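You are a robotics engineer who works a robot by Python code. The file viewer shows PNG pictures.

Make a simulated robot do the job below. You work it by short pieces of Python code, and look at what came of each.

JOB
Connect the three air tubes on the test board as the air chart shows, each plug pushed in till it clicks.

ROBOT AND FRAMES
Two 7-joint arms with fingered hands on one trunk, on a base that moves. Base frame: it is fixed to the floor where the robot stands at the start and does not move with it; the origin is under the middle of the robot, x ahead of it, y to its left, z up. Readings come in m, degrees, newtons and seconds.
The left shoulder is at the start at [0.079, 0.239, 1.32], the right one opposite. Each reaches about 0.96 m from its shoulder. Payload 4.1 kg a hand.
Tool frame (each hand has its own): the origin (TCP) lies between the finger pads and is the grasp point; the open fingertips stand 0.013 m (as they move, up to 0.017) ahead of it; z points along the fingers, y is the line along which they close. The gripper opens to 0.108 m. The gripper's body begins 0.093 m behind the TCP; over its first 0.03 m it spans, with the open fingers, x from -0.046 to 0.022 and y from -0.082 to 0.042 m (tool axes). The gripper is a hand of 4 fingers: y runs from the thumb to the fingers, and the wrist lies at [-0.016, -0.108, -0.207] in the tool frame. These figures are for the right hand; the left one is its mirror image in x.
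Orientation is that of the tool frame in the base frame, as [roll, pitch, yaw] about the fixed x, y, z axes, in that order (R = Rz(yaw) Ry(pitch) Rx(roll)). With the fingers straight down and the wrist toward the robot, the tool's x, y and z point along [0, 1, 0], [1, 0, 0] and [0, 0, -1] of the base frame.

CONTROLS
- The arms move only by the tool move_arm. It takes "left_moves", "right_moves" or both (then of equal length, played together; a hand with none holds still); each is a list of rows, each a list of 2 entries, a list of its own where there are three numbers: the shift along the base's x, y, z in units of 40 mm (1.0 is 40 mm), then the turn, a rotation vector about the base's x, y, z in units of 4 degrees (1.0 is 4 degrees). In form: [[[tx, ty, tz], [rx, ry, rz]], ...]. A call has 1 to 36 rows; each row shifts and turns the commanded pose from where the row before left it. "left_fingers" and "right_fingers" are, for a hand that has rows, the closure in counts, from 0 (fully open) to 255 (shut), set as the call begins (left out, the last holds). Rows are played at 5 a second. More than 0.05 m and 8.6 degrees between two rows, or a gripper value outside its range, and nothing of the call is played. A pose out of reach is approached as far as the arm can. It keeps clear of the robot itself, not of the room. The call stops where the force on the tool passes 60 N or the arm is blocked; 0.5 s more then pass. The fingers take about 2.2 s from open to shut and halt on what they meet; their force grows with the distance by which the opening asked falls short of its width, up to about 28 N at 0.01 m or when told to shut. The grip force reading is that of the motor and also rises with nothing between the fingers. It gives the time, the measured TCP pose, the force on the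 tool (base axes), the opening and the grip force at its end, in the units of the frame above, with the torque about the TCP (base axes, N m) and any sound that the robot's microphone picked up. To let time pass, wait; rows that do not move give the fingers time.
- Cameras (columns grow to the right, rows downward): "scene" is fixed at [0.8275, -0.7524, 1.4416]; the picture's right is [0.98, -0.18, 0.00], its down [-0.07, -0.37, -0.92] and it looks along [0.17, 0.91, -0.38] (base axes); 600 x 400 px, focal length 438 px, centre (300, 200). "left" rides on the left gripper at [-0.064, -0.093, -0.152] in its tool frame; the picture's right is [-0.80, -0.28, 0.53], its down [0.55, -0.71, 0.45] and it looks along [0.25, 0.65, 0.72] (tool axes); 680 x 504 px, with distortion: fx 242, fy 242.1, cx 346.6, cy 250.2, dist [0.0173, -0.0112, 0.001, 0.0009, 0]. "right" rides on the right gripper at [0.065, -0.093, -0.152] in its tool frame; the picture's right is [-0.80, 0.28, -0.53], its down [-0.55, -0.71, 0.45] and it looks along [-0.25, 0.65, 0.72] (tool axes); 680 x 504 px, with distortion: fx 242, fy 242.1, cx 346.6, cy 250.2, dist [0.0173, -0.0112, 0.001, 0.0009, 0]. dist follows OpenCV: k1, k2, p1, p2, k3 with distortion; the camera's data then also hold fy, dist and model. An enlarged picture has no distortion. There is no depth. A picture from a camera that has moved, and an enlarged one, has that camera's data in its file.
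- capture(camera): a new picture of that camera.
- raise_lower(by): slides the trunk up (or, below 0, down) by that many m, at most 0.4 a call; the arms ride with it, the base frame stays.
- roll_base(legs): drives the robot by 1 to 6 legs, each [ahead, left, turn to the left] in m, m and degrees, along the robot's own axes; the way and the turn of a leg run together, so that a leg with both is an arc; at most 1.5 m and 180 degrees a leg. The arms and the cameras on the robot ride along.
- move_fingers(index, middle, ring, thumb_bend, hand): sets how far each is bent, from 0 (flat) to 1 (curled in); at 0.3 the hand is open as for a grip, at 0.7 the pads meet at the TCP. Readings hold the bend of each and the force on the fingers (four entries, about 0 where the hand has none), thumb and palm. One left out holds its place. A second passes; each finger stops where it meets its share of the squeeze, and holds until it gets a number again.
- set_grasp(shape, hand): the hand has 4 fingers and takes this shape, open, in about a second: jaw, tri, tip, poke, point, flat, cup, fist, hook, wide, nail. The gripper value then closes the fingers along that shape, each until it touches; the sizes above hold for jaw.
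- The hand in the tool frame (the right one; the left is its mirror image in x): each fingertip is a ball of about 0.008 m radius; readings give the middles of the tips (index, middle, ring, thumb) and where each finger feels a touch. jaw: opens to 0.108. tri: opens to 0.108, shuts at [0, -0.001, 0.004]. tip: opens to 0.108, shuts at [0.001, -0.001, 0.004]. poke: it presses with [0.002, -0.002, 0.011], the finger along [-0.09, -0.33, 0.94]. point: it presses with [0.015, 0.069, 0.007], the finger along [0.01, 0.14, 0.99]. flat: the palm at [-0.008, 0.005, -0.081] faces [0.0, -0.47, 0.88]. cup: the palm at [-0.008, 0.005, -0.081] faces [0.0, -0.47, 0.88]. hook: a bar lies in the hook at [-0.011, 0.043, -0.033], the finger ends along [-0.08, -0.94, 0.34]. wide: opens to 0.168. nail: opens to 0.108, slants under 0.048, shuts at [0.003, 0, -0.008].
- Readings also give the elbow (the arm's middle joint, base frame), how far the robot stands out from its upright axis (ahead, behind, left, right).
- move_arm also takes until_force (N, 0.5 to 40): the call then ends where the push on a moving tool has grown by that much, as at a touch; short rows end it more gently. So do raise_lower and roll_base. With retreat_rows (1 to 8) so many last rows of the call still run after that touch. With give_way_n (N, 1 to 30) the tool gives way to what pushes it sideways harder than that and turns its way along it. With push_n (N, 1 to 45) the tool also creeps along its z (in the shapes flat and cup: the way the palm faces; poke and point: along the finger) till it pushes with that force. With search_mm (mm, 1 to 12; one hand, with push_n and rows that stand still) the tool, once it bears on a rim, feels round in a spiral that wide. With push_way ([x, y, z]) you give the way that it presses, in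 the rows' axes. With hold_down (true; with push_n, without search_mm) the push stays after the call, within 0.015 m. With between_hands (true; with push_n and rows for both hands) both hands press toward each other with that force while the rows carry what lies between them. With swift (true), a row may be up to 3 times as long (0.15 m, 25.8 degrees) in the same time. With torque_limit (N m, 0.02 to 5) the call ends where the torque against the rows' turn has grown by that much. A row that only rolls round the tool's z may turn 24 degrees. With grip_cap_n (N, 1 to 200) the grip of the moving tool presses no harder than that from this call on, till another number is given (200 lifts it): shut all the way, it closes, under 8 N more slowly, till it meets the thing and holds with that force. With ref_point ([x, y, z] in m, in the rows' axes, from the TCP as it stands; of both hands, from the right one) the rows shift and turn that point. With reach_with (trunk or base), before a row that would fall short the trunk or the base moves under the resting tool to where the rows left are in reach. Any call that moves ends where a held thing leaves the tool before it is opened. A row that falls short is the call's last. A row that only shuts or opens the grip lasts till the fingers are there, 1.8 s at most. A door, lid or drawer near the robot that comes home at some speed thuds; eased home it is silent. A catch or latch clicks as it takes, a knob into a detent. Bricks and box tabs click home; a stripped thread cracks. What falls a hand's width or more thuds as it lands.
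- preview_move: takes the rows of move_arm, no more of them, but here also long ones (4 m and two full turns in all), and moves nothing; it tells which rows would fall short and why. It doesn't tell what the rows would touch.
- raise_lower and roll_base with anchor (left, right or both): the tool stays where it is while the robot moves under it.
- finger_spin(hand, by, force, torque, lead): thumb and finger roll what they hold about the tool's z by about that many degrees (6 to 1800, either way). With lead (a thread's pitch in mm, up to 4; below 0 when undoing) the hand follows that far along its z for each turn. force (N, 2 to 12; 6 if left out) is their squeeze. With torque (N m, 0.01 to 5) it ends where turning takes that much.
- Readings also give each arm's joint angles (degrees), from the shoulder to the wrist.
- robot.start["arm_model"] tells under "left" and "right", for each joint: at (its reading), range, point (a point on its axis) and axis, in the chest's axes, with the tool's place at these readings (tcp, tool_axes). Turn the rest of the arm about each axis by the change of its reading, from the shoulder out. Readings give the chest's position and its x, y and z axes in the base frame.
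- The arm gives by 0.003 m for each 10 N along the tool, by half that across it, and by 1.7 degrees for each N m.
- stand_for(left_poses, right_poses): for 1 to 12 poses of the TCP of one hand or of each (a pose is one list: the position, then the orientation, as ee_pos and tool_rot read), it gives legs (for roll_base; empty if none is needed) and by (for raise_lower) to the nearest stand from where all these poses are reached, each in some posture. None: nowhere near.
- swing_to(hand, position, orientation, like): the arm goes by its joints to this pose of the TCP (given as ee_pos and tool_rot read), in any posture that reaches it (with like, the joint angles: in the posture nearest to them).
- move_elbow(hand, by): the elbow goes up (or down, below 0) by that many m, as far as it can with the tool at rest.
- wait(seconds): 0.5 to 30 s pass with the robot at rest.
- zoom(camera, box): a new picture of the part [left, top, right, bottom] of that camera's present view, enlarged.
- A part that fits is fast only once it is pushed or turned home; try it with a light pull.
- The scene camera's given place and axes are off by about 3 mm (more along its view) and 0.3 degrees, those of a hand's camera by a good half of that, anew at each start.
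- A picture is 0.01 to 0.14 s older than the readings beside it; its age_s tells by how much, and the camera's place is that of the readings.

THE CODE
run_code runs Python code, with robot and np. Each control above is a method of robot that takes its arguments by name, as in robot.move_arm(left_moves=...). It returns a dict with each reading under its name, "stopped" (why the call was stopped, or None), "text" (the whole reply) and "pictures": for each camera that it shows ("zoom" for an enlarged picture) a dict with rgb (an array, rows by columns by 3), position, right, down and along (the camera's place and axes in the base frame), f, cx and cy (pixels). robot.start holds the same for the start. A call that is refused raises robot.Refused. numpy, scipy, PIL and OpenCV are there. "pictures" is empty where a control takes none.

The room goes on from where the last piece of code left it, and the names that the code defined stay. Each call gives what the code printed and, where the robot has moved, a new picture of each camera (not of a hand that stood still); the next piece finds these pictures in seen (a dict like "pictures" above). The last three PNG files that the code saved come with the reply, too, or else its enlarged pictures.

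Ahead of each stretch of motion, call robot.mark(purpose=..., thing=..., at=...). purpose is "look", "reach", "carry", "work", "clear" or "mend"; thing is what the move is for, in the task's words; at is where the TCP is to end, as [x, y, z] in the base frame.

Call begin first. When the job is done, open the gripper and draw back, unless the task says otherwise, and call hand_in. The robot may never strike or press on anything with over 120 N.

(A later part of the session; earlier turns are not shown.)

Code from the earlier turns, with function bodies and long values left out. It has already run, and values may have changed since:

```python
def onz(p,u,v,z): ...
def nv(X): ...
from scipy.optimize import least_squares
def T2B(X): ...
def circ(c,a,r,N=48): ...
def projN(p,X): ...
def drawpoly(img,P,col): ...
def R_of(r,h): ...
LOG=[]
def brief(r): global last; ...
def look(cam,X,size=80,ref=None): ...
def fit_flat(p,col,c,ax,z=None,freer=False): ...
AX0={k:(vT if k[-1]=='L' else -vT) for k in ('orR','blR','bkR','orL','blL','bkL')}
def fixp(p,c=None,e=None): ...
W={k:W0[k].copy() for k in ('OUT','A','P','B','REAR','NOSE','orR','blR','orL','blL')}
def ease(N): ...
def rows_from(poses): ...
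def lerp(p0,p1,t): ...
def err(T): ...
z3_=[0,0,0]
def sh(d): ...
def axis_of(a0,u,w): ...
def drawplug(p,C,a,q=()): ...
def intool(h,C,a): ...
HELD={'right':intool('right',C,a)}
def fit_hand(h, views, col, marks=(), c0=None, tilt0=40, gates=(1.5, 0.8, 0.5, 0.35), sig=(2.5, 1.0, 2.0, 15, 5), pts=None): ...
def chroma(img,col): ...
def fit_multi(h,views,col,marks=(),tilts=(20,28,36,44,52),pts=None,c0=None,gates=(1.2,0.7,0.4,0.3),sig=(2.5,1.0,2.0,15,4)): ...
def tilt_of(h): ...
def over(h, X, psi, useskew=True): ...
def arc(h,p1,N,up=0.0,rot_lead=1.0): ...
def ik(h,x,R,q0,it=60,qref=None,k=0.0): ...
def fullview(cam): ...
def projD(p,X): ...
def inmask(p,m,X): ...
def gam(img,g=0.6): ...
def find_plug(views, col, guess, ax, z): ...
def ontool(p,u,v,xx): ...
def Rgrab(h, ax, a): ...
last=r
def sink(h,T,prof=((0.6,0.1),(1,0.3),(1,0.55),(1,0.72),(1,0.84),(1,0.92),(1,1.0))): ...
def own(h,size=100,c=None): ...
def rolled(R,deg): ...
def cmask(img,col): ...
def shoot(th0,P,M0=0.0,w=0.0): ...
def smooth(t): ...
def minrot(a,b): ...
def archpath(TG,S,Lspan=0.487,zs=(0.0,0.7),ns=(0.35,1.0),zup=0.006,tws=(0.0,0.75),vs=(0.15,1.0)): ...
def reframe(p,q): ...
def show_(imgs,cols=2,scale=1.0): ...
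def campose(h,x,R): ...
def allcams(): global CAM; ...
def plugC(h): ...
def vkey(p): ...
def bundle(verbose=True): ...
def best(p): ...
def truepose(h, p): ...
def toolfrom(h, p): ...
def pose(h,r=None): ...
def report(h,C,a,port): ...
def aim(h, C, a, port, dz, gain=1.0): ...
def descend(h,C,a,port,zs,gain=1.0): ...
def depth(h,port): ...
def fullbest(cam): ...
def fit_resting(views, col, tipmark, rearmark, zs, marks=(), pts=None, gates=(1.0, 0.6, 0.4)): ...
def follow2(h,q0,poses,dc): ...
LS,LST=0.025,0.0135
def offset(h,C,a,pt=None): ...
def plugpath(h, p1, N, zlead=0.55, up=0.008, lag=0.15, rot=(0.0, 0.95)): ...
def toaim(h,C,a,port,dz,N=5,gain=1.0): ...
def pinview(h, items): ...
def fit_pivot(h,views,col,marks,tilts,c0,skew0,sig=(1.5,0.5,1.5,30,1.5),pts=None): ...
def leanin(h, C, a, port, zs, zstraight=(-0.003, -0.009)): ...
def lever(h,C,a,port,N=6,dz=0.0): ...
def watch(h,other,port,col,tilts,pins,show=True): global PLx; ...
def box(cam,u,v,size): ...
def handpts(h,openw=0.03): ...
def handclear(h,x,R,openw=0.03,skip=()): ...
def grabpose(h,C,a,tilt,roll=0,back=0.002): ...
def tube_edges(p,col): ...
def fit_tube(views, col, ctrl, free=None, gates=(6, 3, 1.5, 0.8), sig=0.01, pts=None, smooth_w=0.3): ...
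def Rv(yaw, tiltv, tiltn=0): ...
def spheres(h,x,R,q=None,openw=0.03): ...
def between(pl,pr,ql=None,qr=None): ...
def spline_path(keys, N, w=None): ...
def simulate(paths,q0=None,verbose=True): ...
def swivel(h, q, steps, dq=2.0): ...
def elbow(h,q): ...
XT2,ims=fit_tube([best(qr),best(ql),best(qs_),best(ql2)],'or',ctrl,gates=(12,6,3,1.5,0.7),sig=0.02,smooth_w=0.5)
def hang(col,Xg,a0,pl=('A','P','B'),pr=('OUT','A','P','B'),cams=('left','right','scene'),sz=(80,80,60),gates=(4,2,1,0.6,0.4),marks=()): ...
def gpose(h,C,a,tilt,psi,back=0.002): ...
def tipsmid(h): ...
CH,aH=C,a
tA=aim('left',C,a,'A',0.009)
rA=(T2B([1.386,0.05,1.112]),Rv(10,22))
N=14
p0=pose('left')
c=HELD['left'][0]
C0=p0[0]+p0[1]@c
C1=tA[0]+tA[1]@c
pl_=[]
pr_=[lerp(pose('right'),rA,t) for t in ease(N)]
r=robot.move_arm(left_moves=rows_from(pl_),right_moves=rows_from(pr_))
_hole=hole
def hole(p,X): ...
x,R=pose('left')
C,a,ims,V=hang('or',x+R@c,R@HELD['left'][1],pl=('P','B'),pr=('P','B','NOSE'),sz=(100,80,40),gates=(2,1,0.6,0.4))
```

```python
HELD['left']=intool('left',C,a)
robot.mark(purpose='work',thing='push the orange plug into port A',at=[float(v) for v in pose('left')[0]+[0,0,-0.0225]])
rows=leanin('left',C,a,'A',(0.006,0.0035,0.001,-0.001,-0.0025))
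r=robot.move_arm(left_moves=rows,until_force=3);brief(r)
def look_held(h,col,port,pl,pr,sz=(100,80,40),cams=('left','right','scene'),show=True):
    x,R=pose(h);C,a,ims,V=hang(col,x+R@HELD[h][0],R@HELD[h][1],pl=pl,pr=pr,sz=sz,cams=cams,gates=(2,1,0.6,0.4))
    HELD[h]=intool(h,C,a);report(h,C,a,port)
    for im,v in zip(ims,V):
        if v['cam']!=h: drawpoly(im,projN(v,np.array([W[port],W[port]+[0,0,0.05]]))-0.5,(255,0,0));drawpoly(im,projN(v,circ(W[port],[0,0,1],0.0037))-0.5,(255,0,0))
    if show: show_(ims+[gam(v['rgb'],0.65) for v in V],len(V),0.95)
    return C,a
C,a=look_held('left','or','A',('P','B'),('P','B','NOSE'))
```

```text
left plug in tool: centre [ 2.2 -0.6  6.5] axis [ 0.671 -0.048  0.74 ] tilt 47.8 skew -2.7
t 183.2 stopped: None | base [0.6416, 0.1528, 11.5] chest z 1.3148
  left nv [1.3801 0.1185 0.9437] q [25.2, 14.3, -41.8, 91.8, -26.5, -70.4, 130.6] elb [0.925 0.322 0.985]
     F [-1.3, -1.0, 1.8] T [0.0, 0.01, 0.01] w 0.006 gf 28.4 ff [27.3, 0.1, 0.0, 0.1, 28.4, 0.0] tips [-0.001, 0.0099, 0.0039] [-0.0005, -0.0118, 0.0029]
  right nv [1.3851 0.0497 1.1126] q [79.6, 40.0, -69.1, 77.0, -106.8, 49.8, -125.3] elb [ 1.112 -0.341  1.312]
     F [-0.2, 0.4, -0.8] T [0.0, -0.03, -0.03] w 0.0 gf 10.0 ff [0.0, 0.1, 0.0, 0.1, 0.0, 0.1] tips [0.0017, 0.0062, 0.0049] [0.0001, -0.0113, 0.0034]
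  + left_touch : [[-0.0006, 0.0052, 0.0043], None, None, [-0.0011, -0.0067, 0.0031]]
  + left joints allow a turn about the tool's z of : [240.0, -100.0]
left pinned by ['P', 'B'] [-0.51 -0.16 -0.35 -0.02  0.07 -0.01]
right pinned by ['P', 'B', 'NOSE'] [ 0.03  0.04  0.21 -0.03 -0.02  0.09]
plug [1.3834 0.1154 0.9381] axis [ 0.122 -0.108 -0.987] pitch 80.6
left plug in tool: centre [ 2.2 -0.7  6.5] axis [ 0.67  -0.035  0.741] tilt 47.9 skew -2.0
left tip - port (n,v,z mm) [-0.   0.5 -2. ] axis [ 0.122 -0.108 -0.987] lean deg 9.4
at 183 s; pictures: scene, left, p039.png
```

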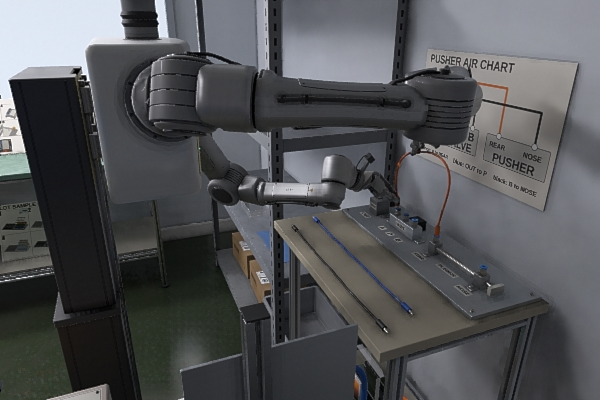

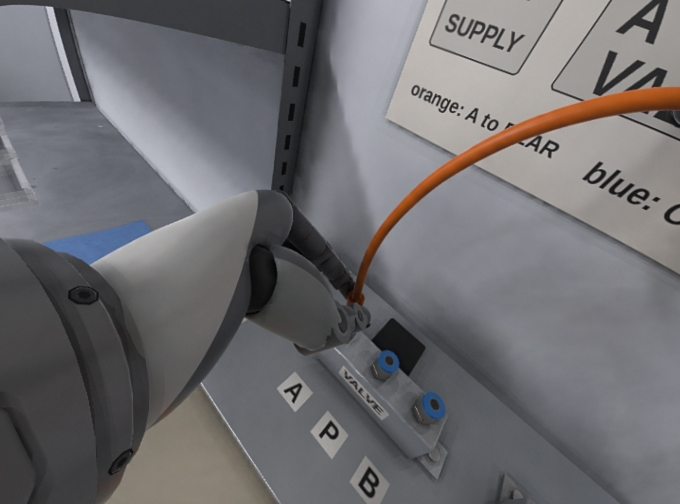

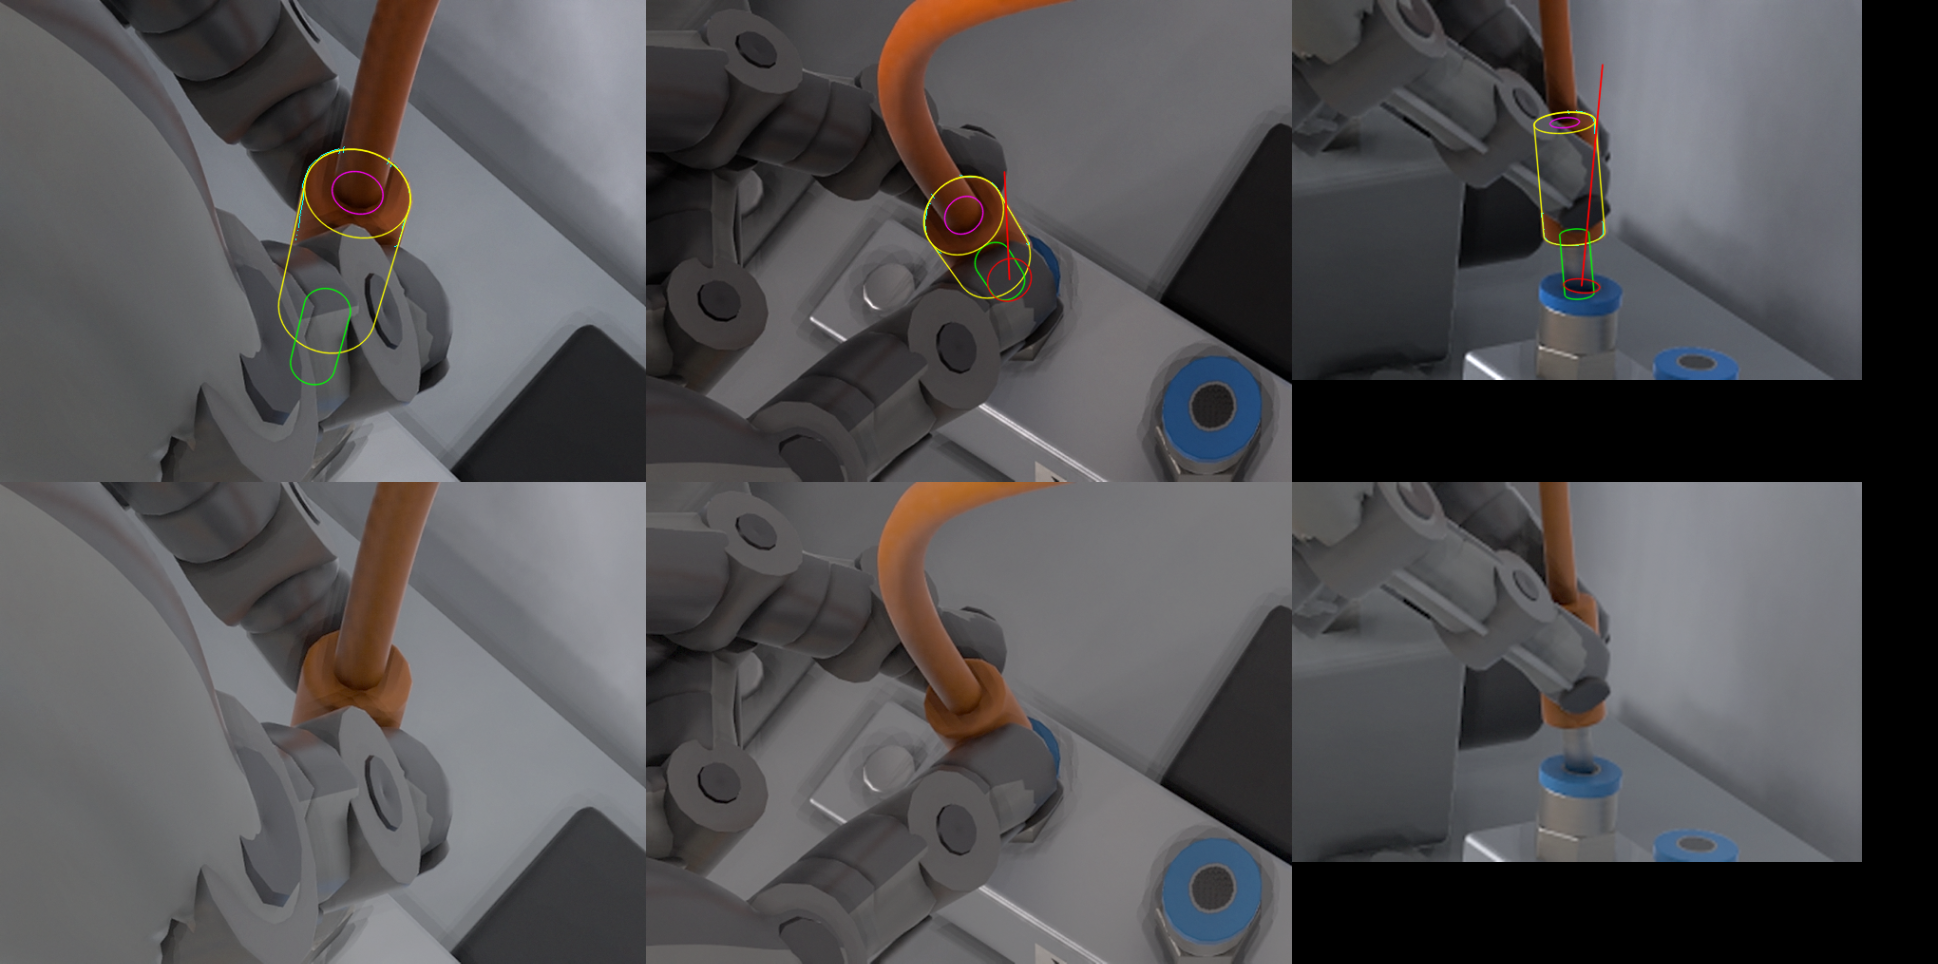

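```python
def lever2(h,C,a,port,N=5):
    x,R=pose(h);tip=C+a*(LS/2+LST);y=np.r_[R[:2,1],0];y/=np.linalg.norm(y)
    pin=x+R@tipsmid(h);pin=C+a*((pin-C)@a)
    a2=a-y*(a@y);a2/=np.linalg.norm(a2);dR=minrot(a,a2)
    P2=tip+dR@(pin-tip);x2=tip+dR@(x-tip)+np.r_[(W[port]-P2)[:2],0]
    return rows_from([lerp((x,R),(x2,dR@R),t) for t in ease(N)])
r=robot.move_arm(left_moves=lever2('left',C,a,'A'),push_n=4,push_way=[0,0,-1]);brief(r)
C,a=look_held('left','or','A',('P','B'),('P','B','NOSE'))
```

```text
t 184.7 stopped: None | base [0.6415, 0.1528, 11.5] chest z 1.3122
  left nv [1.3845 0.1136 0.9422] q [25.7, 13.8, -42.5, 90.1, -28.3, -70.0, 131.0] elb [0.925 0.321 0.986]
     F [-2.0, -0.2, 3.6] T [0.01, 0.05, -0.03] w 0.006 gf 28.3 ff [28.1, 0.0, 0.1, 0.0, 28.2, 0.1] tips [-0.001, 0.0099, 0.0039] [-0.0005, -0.0118, 0.0029]
  right nv [1.3849 0.0501 1.1128] q [79.6, 40.0, -69.1, 76.9, -106.8, 49.8, -125.4] elb [ 1.112 -0.341  1.312]
     F [0.1, 0.3, -0.5] T [-0.01, 0.0, 0.04] w 0.0 gf 9.6 ff [0.0, 0.1, 0.0, 0.1, 0.0, 0.0] tips [0.0017, 0.0062, 0.0049] [0.0001, -0.0113, 0.0034]
  + left_touch : [[-0.0006, 0.0066, 0.0041], None, None, [-0.0013, -0.0065, 0.003]]
  + left joints allow a turn about the tool's z of : [240.0, -100.0]
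left pinned by ['P', 'B'] [-1.6  -0.61 -1.04 -0.05  0.21 -0.04]
right pinned by ['P', 'B', 'NOSE'] [ 0.02  0.06  0.17 -0.02 -0.02  0.1 ]
plug [1.3878 0.1125 0.9366] axis [ 0.15   0.018 -0.989] pitch 81.3
left plug in tool: centre [2.1 0.4 6.9] axis [0.7   0.057 0.712] tilt 45.5 skew 3.3
left tip - port (n,v,z mm) [ 5.1  0.8 -3.5] axis [ 0.15   0.018 -0.989] lean deg 8.7
at 185 s; pictures: scene, left, p040.png
```

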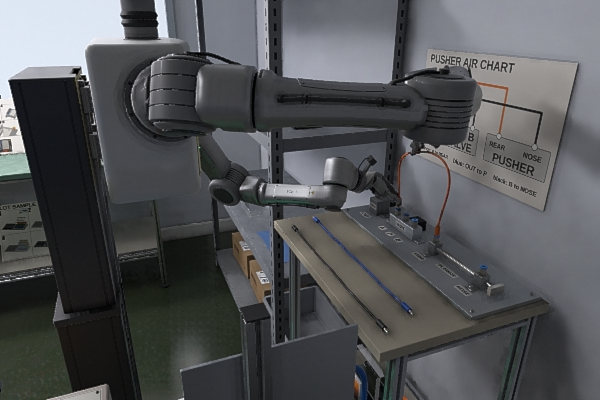

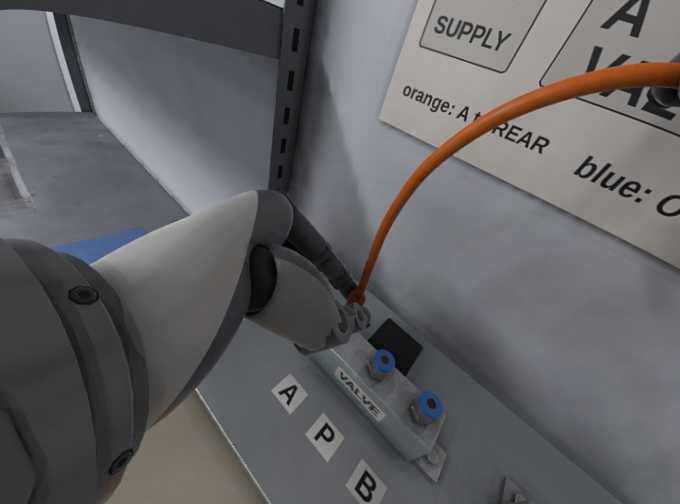

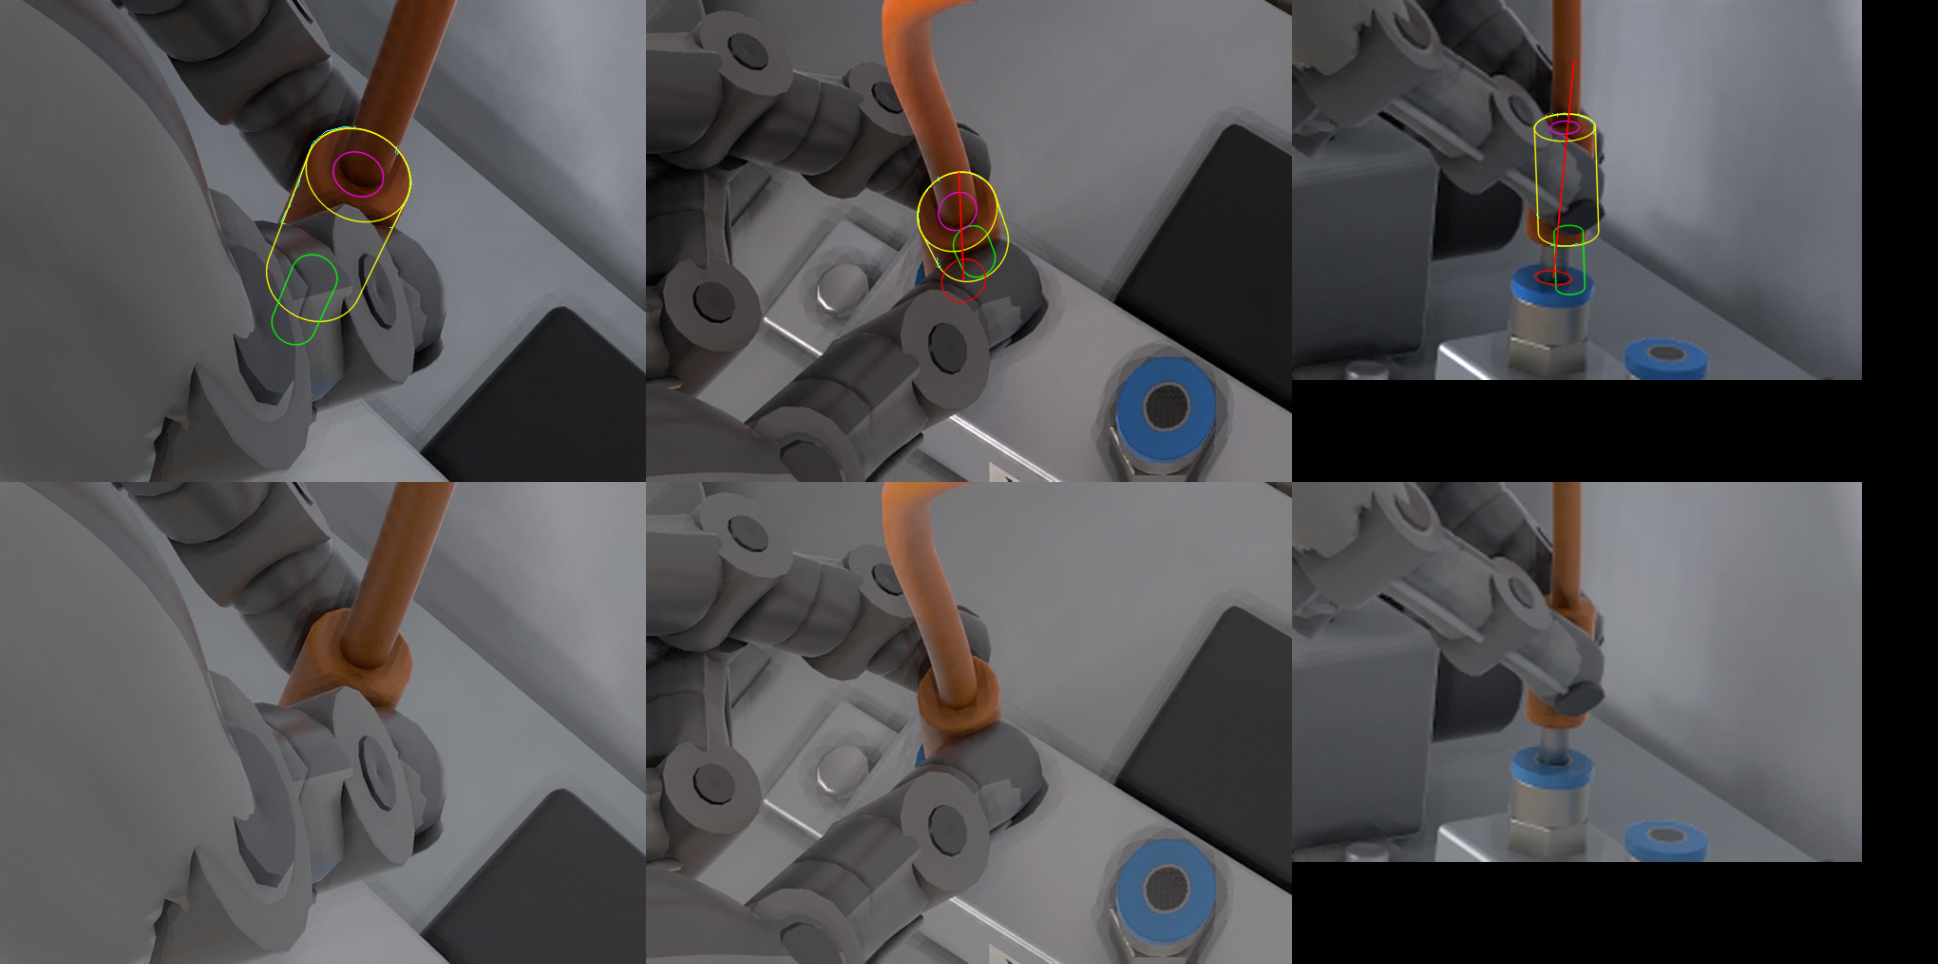

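```python
z0=last['left_ee_pos'][2]
r=robot.move_arm(left_moves=[sh([0,0,0])]*10,push_n=20,push_way=[0,0,-1]);brief(r)
print('sank',(z0-r['left_ee_pos'][2])*1000)
allcams();show_([gam(look('scene',W['A']+[0,0,0.012],40)['rgb'],0.65),gam(look('right',W['A']+[0,0,0.012],80)['rgb'],0.65)],2)
```

```text
t 187.2 stopped: None | base [0.6415, 0.1528, 11.5] chest z 1.3132
  left nv [1.3848 0.1137 0.9319] q [25.1, 13.4, -42.5, 87.9, -29.9, -67.6, 132.7] elb [0.923 0.32  0.983]
     F [-1.7, 0.7, 18.9] T [-0.03, 0.01, 0.0] w 0.0066 gf 27.9 ff [30.5, 0.1, 0.0, 0.0, 29.5, 0.1] tips [-0.0019, 0.0097, 0.0039] [-0.0011, -0.0108, 0.0023]
  right nv [1.3847 0.0499 1.1125] q [79.5, 39.8, -69.1, 76.5, -106.7, 49.6, -125.7] elb [ 1.111 -0.339  1.313]
     F [-0.5, 1.9, -1.3] T [-0.04, -0.01, -0.03] w 0.0 gf 10.5 ff [0.0, 0.0, 0.0, 0.1, 0.1, 0.0] tips [0.0017, 0.0062, 0.0049] [0.0001, -0.0113, 0.0034]
  + left_mean force : [-1.32, 1.1, 13.39]
  + left_touch : [[-0.0019, 0.0057, 0.0038], None, None, [-0.0005, -0.0066, 0.0028]]
  + right_mean force : [0.07, 0.4, -0.67]
  + left joints allow a turn about the tool's z of : [240.0, -100.0]
  + heard : snap
sank 10.300000000000086
at 187 s; pictures: scene, left, p041.png
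```

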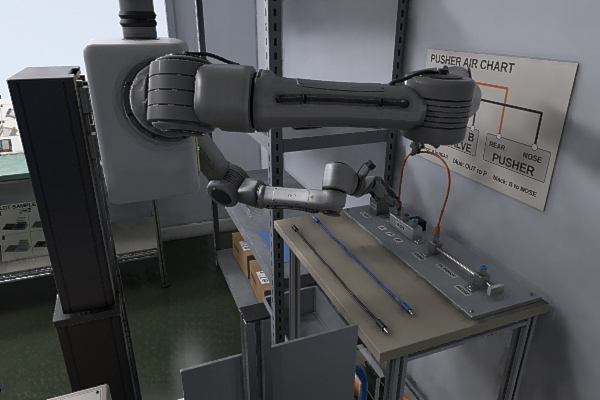

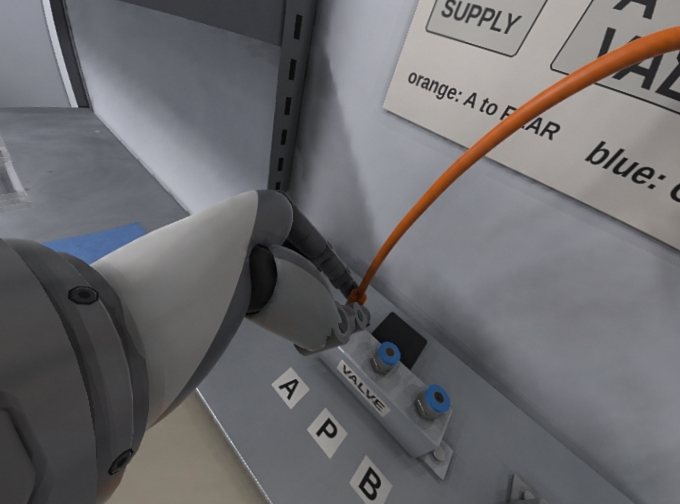

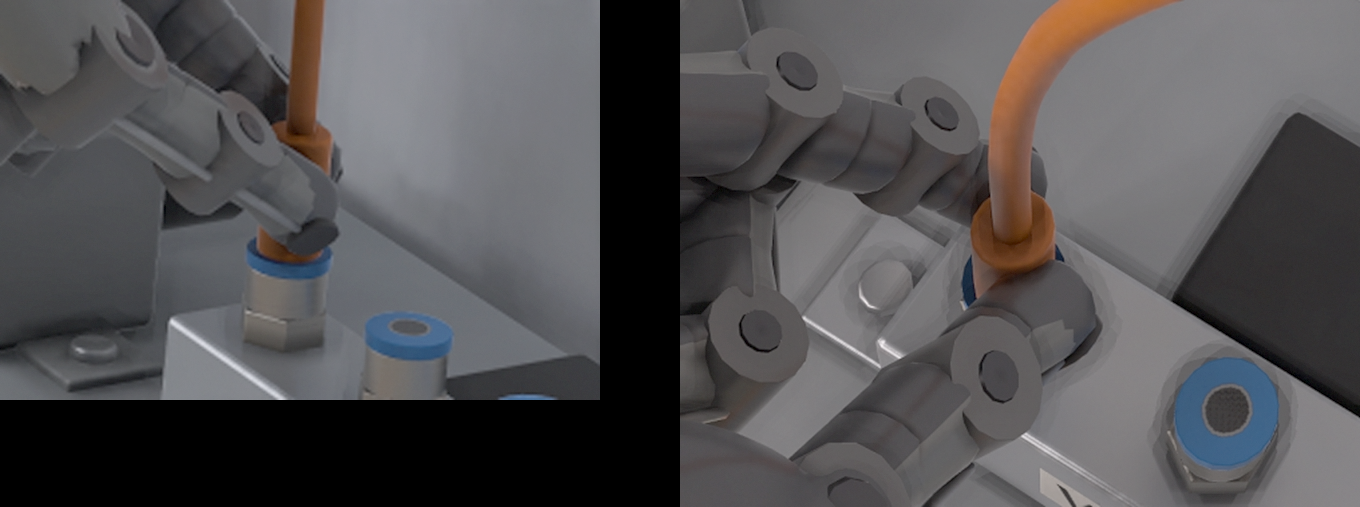

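```python
import linecache,re
ks=sorted([k for k in linecache.cache if k.startswith('code')],key=lambda k:int(re.sub(r'\D','',k) or 0))
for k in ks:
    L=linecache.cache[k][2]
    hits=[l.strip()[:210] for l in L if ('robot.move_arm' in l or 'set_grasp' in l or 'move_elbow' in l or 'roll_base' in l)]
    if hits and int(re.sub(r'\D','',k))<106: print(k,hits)
print()
for r in LOG[:62]:
    s=''
    for h in ('left','right'):
        R=R_of(r,h);s+=f" | {np.round(nv(np.array(r[h+'_ee_pos'])),3)} zv{nv(R[:,2])[1]:.2f} {r[h+'_shape'][:3]} w{r[h+'_gripper_width']*1000:.1f} f{r[h+'_finger forces'][0]:.0f}"
    print(r['t'],s,r.get('heard',''))
```

```text
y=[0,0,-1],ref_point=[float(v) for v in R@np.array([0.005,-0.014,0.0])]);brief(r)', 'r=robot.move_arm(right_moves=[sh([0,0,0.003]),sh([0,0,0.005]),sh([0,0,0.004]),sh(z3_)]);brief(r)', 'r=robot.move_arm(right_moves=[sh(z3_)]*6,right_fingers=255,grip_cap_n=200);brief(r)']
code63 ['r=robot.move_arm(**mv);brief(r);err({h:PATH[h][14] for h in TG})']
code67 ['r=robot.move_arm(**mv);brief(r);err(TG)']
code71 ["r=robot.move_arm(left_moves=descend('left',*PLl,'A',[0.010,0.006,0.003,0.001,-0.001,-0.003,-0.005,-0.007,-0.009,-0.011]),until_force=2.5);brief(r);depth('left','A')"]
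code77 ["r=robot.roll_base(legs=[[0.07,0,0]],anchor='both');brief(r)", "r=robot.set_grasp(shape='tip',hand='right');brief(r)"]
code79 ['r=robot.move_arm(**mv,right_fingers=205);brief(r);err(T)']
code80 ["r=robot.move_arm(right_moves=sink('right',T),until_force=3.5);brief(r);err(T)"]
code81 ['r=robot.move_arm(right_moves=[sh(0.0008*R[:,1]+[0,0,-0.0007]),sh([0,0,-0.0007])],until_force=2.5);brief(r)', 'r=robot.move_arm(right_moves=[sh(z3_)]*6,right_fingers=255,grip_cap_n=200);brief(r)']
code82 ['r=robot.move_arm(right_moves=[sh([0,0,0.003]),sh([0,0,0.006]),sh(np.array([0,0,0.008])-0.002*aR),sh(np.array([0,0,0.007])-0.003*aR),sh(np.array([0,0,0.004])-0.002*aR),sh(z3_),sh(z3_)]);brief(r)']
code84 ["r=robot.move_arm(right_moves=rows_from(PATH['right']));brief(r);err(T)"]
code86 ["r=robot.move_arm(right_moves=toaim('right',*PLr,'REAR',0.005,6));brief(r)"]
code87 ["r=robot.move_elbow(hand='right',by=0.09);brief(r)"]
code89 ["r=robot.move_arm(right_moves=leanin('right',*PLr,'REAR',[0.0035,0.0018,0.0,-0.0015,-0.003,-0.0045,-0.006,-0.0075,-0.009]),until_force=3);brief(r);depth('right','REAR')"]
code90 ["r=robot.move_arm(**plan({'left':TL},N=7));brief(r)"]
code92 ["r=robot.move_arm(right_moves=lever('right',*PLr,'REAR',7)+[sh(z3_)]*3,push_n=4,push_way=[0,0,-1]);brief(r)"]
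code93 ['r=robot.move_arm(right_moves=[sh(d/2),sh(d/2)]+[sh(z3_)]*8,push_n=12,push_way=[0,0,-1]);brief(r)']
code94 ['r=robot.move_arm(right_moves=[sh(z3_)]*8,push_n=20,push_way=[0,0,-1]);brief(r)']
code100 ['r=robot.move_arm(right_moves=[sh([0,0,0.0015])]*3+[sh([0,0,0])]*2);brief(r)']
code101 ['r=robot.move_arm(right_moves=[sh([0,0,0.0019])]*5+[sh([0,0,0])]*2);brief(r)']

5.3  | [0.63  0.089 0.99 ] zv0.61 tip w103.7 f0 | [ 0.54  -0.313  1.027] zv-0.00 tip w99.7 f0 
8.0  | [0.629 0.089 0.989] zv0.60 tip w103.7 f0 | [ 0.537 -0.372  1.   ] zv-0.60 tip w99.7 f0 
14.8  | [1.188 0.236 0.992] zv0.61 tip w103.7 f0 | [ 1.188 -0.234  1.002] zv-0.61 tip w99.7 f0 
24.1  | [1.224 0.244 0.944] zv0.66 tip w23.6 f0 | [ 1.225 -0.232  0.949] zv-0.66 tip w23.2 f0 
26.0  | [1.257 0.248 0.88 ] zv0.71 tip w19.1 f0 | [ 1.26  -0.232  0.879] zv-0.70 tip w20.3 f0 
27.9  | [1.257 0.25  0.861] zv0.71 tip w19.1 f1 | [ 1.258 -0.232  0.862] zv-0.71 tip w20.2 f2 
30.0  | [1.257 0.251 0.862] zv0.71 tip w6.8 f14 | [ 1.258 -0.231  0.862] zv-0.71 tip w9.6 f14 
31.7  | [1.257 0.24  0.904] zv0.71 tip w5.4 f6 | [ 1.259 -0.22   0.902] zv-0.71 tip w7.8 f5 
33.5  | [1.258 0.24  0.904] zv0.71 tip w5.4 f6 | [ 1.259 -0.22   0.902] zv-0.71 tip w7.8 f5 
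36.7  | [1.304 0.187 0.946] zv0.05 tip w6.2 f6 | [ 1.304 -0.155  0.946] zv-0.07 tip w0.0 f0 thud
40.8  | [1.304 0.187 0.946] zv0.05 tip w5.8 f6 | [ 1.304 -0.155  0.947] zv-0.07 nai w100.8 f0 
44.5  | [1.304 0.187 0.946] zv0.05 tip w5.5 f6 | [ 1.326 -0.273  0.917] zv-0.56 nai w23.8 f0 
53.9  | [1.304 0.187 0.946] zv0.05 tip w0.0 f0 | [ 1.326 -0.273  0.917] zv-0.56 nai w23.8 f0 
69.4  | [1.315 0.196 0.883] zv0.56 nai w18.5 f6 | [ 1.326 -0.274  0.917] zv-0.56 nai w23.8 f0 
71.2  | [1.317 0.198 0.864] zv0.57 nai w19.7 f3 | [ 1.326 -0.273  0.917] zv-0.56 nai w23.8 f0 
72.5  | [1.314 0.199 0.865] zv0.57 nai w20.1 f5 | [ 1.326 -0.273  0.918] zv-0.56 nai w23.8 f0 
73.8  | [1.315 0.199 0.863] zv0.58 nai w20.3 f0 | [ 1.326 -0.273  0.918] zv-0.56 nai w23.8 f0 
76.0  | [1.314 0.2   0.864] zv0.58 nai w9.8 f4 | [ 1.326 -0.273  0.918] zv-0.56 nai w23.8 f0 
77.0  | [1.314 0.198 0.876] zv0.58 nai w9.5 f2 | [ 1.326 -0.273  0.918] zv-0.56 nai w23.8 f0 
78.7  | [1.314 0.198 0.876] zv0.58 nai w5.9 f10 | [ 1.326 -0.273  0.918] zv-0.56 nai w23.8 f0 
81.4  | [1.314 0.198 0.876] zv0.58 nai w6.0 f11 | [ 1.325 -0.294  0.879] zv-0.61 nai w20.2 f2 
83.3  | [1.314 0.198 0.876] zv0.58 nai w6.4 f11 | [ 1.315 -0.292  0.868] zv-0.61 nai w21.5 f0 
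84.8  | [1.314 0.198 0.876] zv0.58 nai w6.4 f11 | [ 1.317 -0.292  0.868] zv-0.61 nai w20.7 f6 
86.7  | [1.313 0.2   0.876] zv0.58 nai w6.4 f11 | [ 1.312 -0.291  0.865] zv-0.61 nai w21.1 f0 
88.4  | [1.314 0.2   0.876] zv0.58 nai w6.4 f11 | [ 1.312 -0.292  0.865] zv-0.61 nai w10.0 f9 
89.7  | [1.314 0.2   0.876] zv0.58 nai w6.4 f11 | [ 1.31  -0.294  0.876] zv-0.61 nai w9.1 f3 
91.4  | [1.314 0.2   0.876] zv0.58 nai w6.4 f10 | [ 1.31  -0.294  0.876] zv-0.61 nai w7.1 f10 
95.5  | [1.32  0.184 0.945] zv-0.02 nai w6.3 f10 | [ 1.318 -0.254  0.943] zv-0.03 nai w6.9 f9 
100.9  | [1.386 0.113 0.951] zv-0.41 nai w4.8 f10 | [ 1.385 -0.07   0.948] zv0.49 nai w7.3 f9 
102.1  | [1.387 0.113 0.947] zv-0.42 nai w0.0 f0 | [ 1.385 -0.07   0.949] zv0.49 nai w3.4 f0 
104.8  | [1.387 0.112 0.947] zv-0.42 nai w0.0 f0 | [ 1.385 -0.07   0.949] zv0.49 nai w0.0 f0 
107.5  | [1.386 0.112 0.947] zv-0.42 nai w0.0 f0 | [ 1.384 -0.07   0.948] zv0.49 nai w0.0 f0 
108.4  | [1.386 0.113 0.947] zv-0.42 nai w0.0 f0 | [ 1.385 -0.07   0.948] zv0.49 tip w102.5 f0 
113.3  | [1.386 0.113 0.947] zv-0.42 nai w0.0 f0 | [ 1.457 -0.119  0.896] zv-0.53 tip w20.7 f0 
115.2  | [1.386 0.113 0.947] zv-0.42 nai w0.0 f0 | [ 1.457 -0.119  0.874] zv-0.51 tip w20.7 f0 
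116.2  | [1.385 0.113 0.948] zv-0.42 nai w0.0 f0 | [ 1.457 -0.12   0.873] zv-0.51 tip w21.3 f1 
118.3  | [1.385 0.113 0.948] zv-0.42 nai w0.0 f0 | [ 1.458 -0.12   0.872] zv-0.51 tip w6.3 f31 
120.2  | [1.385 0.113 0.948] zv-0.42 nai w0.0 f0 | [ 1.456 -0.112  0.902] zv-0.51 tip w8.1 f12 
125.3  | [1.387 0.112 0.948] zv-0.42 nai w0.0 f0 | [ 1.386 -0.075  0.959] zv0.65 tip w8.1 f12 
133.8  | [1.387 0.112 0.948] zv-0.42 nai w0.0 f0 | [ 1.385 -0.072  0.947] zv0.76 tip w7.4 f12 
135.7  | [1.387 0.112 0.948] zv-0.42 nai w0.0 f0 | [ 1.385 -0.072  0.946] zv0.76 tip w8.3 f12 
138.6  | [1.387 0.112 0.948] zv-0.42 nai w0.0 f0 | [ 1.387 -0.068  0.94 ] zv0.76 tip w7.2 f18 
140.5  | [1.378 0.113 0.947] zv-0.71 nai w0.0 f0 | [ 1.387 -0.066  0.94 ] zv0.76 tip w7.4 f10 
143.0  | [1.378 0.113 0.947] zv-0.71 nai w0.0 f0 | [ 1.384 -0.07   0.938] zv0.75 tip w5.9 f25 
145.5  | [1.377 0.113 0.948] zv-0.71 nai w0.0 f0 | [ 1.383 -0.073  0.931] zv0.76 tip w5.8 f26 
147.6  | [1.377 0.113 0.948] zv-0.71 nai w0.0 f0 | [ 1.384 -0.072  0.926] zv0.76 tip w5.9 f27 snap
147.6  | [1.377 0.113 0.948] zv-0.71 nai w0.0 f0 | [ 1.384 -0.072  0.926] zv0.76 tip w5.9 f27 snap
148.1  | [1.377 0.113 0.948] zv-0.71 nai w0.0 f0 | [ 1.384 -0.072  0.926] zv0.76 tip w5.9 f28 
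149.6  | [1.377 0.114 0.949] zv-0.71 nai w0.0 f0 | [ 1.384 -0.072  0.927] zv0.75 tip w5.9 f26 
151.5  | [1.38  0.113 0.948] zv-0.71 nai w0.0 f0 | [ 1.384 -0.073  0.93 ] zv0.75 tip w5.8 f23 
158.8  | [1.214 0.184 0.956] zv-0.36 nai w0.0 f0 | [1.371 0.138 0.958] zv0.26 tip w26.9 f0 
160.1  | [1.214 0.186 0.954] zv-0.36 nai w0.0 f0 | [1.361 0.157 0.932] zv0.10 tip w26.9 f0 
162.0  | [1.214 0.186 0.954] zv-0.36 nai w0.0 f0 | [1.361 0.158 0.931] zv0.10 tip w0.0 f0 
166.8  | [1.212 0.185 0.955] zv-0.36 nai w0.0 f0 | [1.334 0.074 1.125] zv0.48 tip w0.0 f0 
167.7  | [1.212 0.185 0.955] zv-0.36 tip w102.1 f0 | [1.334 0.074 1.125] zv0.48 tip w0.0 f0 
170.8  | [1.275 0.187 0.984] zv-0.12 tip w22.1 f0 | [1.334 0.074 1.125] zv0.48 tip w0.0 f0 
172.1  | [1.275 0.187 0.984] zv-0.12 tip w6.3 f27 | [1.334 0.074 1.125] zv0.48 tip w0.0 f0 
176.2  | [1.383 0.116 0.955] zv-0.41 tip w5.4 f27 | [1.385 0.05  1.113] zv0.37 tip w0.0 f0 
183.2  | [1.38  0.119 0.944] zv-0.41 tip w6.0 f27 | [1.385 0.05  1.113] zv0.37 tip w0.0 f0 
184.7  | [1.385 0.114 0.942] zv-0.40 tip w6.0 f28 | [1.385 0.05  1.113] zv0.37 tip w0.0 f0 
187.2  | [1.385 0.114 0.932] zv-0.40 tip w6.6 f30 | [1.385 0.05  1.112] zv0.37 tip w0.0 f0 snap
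at 187 s; pictures: none, as the robot has not moved
```

```python
from scipy.optimize import minimize
def shoot(th0,k0,H,V,L,B,w=1.0,n=60):
    # planar elastica; H,V: force on the end in units of w*m
    ds=L/n;x=z=0;th=th0;k=k0;out=[(0,0,th)]
    for i in range(n):
        v=V-w*(L-(i+0.5)*ds)
        thm=th+k*ds/2;x+=np.cos(thm)*ds;z+=np.sin(thm)*ds
        dk=(H*np.sin(thm)-v*np.cos(thm))/B*ds;th+=k*ds+dk*ds/2;k+=dk;out.append((x,z,th))
    return np.array(out),k
def f(v):
    th0,k0,lB,m=v;B=np.exp(lB);o,k=shoot(th0,k0,0,-m,0.1905,B)
    x,z,th=o[-1];cx,cz=x+0.0125*np.cos(th),z+0.0125*np.sin(th)
    return [(cx-0.1246)/0.001,(cz+0.1436)/0.001,(np.degrees(th)+65)/0.5,(k*B+m*0.016*np.cos(th))/1e-4,(m-0.1)/0.2,np.degrees(th0+0.1)/8]
s=least_squares(f,[-0.1,-12,np.log(0.002),0.1]);print(s.x,np.exp(s.x[2]),s.fun)
# the arch from REAR to the board's edge
Xa=np.array([nv(X) for X in XT2]);ha=np.hypot(Xa[:,0]-1.386,Xa[:,1]+0.07)
def g(v,ret=False):
    k0,H,V,lB,m,L=v;B=np.exp(lB);o,k=shoot(np.pi/2,k0,H,V,L,B,n=80);x,z,th=o[-1]
    oh=0.462-L;Mo=-(oh*oh/2+m*(oh+0.016))*np.cos(th-0.1)
    zi=np.interp(ha[::20],o[8:,0],o[8:,1]+0.9374)
    if ret: return o
    return np.r_[(x-0.359)/0.001,(z+0.9374-0.8625)/0.001,(k*B-Mo)/2e-4,(zi-Xa[::20,2])/0.002,(m-0.1)/0.1,(L-0.417)/0.003]
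s2=least_squares(g,[-30,-0.1,0.2,np.log(0.002),0.1,0.417]);print(s2.x,np.exp(s2.x[3]),np.round(s2.fun,1))
```

```text
[  0.1585 -23.4106  -7.3456   0.0131] 0.0006454097662931942 [ 0.665  -0.6421 -0.238   0.0826 -0.4346  1.8517]
[-4.3029 -0.2152  0.2895 -8.3774  1.112   0.4556] 0.00023001311693506175 [-32.1   9.8  -3.3 -17.8 -16.1  -2.9  15.4  24.7   3.6 -10.8  -5.9  -0.8  -1.8  10.1  12.9]
at 187 s; pictures: none, as the robot has not moved
```

```python
x0=np.array(last['left_ee_pos'])
robot.mark(purpose='work',thing='orange plug in A: light pull check',at=[float(v) for v in x0+[0,0,0.003]])
dR=T2B([0.034,0.013,-0.012]);e=np.diff(ease(6))
r=robot.move_arm(left_moves=[sh([0,0,0.0118*k]) for k in e]+[sh(z3_)]*2,right_moves=[sh(dR*k) for k in e]+[sh(z3_)]*2);brief(r)
print(np.array(r['left_ee_pos'])-x0)
allcams();show_([gam(look('scene',W['A']+[0,0,0.012],40)['rgb'],0.65),gam(look('scene',T2B([1.17,-0.29,0.85]),110)['rgb'],0.8)],2)
```

```text
t 189.3 stopped: None | base [0.6415, 0.1528, 11.5] chest z 1.3144
  left nv [1.3836 0.1154 0.9328] q [25.0, 13.3, -42.2, 89.0, -29.1, -68.8, 131.4] elb [0.923 0.32  0.983]
     F [-2.5, -0.3, -0.1] T [0.02, 0.03, -0.01] w 0.0059 gf 27.9 ff [25.4, 0.0, 0.0, 0.0, 26.3, 0.1] tips [-0.0002, 0.0101, 0.0044] [0.0006, -0.0117, 0.0032]
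  right nv [1.4219 0.0644 1.1005] q [79.6, 34.9, -68.7, 66.7, -104.2, 48.0, -132.3] elb [ 1.123 -0.308  1.303]
     F [-0.5, 0.0, 0.8] T [-0.03, -0.02, 0.0] w 0.0 gf 10.0 ff [0.1, 0.1, 0.0, 0.1, 0.0, 0.0] tips [0.0017, 0.0062, 0.0049] [0.0001, -0.0113, 0.0034]
  + left_mean force : [-0.95, -0.75, 0.01]
  + left_touch : [[-0.0014, 0.0067, 0.0036], None, None, [-0.0006, -0.0065, 0.0033]]
  + right_mean force : [0.17, -0.08, 0.59]
  + left joints allow a turn about the tool's z of : [240.0, -100.0]
  + right joints allow a turn about the tool's z of : [90.0, -20.0]
[-0.0015  0.0014  0.0009]
at 189 s; pictures: scene, right, p042.png
```

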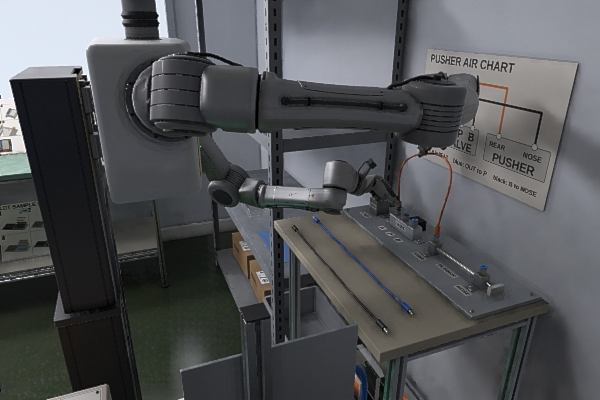

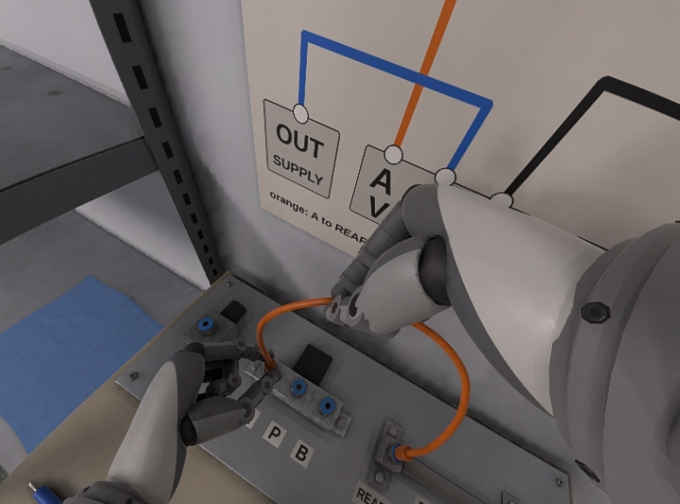

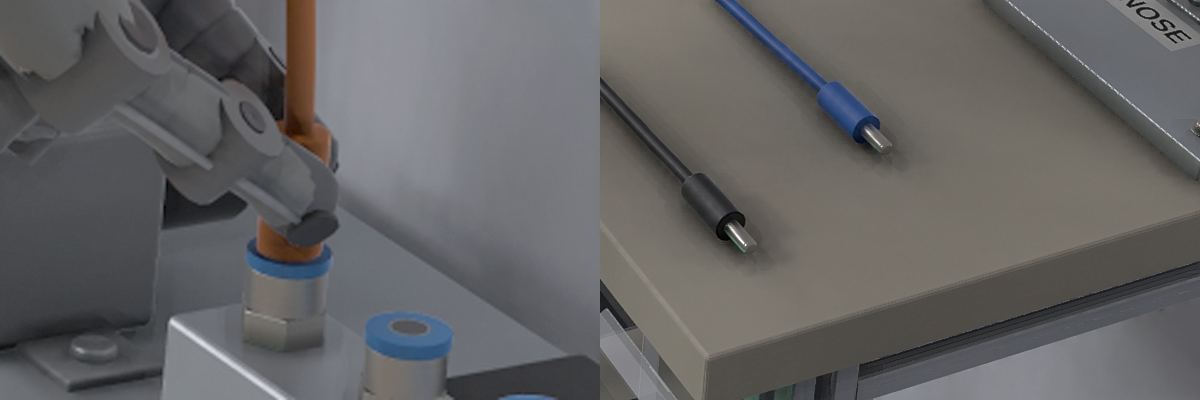

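```python
r=robot.move_arm(left_moves=[sh([0,0,0.0018])]*2+[sh(z3_)]*2);brief(r)
print(np.array(r['left_ee_pos'])-x0)
allcams();pA=look('scene',W['A']+[0,0,0.012],40)
pe=fixp(look('scene',T2B([1.17,-0.29,0.85]),110))
for u,v in ((107,358),(300,302),(598,214)): print('edge',np.round(nv(onz(pe,u,v,0.849)),4))
print('front edge',np.round(nv(onz(pe,2,205,0.849)),4))
pb=fixp(look('scene',W['blR'],45));Cb,ab,_,img=fit_flat(pb,'bl',W['blR'],AX0['blR'],W['blR'][2]);print(nv(Cb),nv(ab),nv(W['blR']))
show_([gam(pA['rgb'],0.65),img],2)
```

```text
t 190.6 stopped: None | base [0.6415, 0.1528, 11.5] chest z 1.3141
  left nv [1.3854 0.1145 0.9338] q [25.1, 13.3, -42.1, 89.2, -29.0, -69.0, 131.1] elb [0.92  0.318 0.982]
     F [-1.9, -0.7, -6.3] T [0.0, 0.09, 0.0] w 0.0059 gf 27.8 ff [24.3, 0.0, 0.0, 0.1, 25.3, 0.1] tips [-0.0002, 0.0101, 0.0044] [0.0006, -0.0117, 0.0032]
  right nv [1.4222 0.0645 1.1001] q [79.5, 35.0, -68.7, 66.9, -104.3, 48.0, -132.1] elb [ 1.123 -0.308  1.303]
     F [0.2, -0.2, 0.4] T [0.01, -0.01, 0.03] w 0.0 gf 10.0 ff [0.0, 0.0, 0.1, 0.0, 0.0, 0.1] tips [0.0017, 0.0062, 0.0049] [0.0001, -0.0113, 0.0034]
  + left_mean force : [-2.4, -0.28, -6.22]
  + left_touch : [[-0.0012, 0.0064, 0.0035], None, None, [-0.0011, -0.0073, 0.0026]]
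  + right_mean force : [0.11, -0.09, 0.33]
  + left joints allow a turn about the tool's z of : [240.0, -90.0]
[0.0004 0.0009 0.0019]
edge [ 1.0555 -0.3378  0.849 ]
edge [ 1.1363 -0.3387  0.849 ]
edge [ 1.2725 -0.3395  0.849 ]
front edge [ 1.0621 -0.2501  0.849 ]
[ 1.1789 -0.2426  0.8556] [ 0.0118 -0.9999  0.    ] [ 1.1789 -0.243   0.8556]
at 191 s; pictures: scene, p043.png
```

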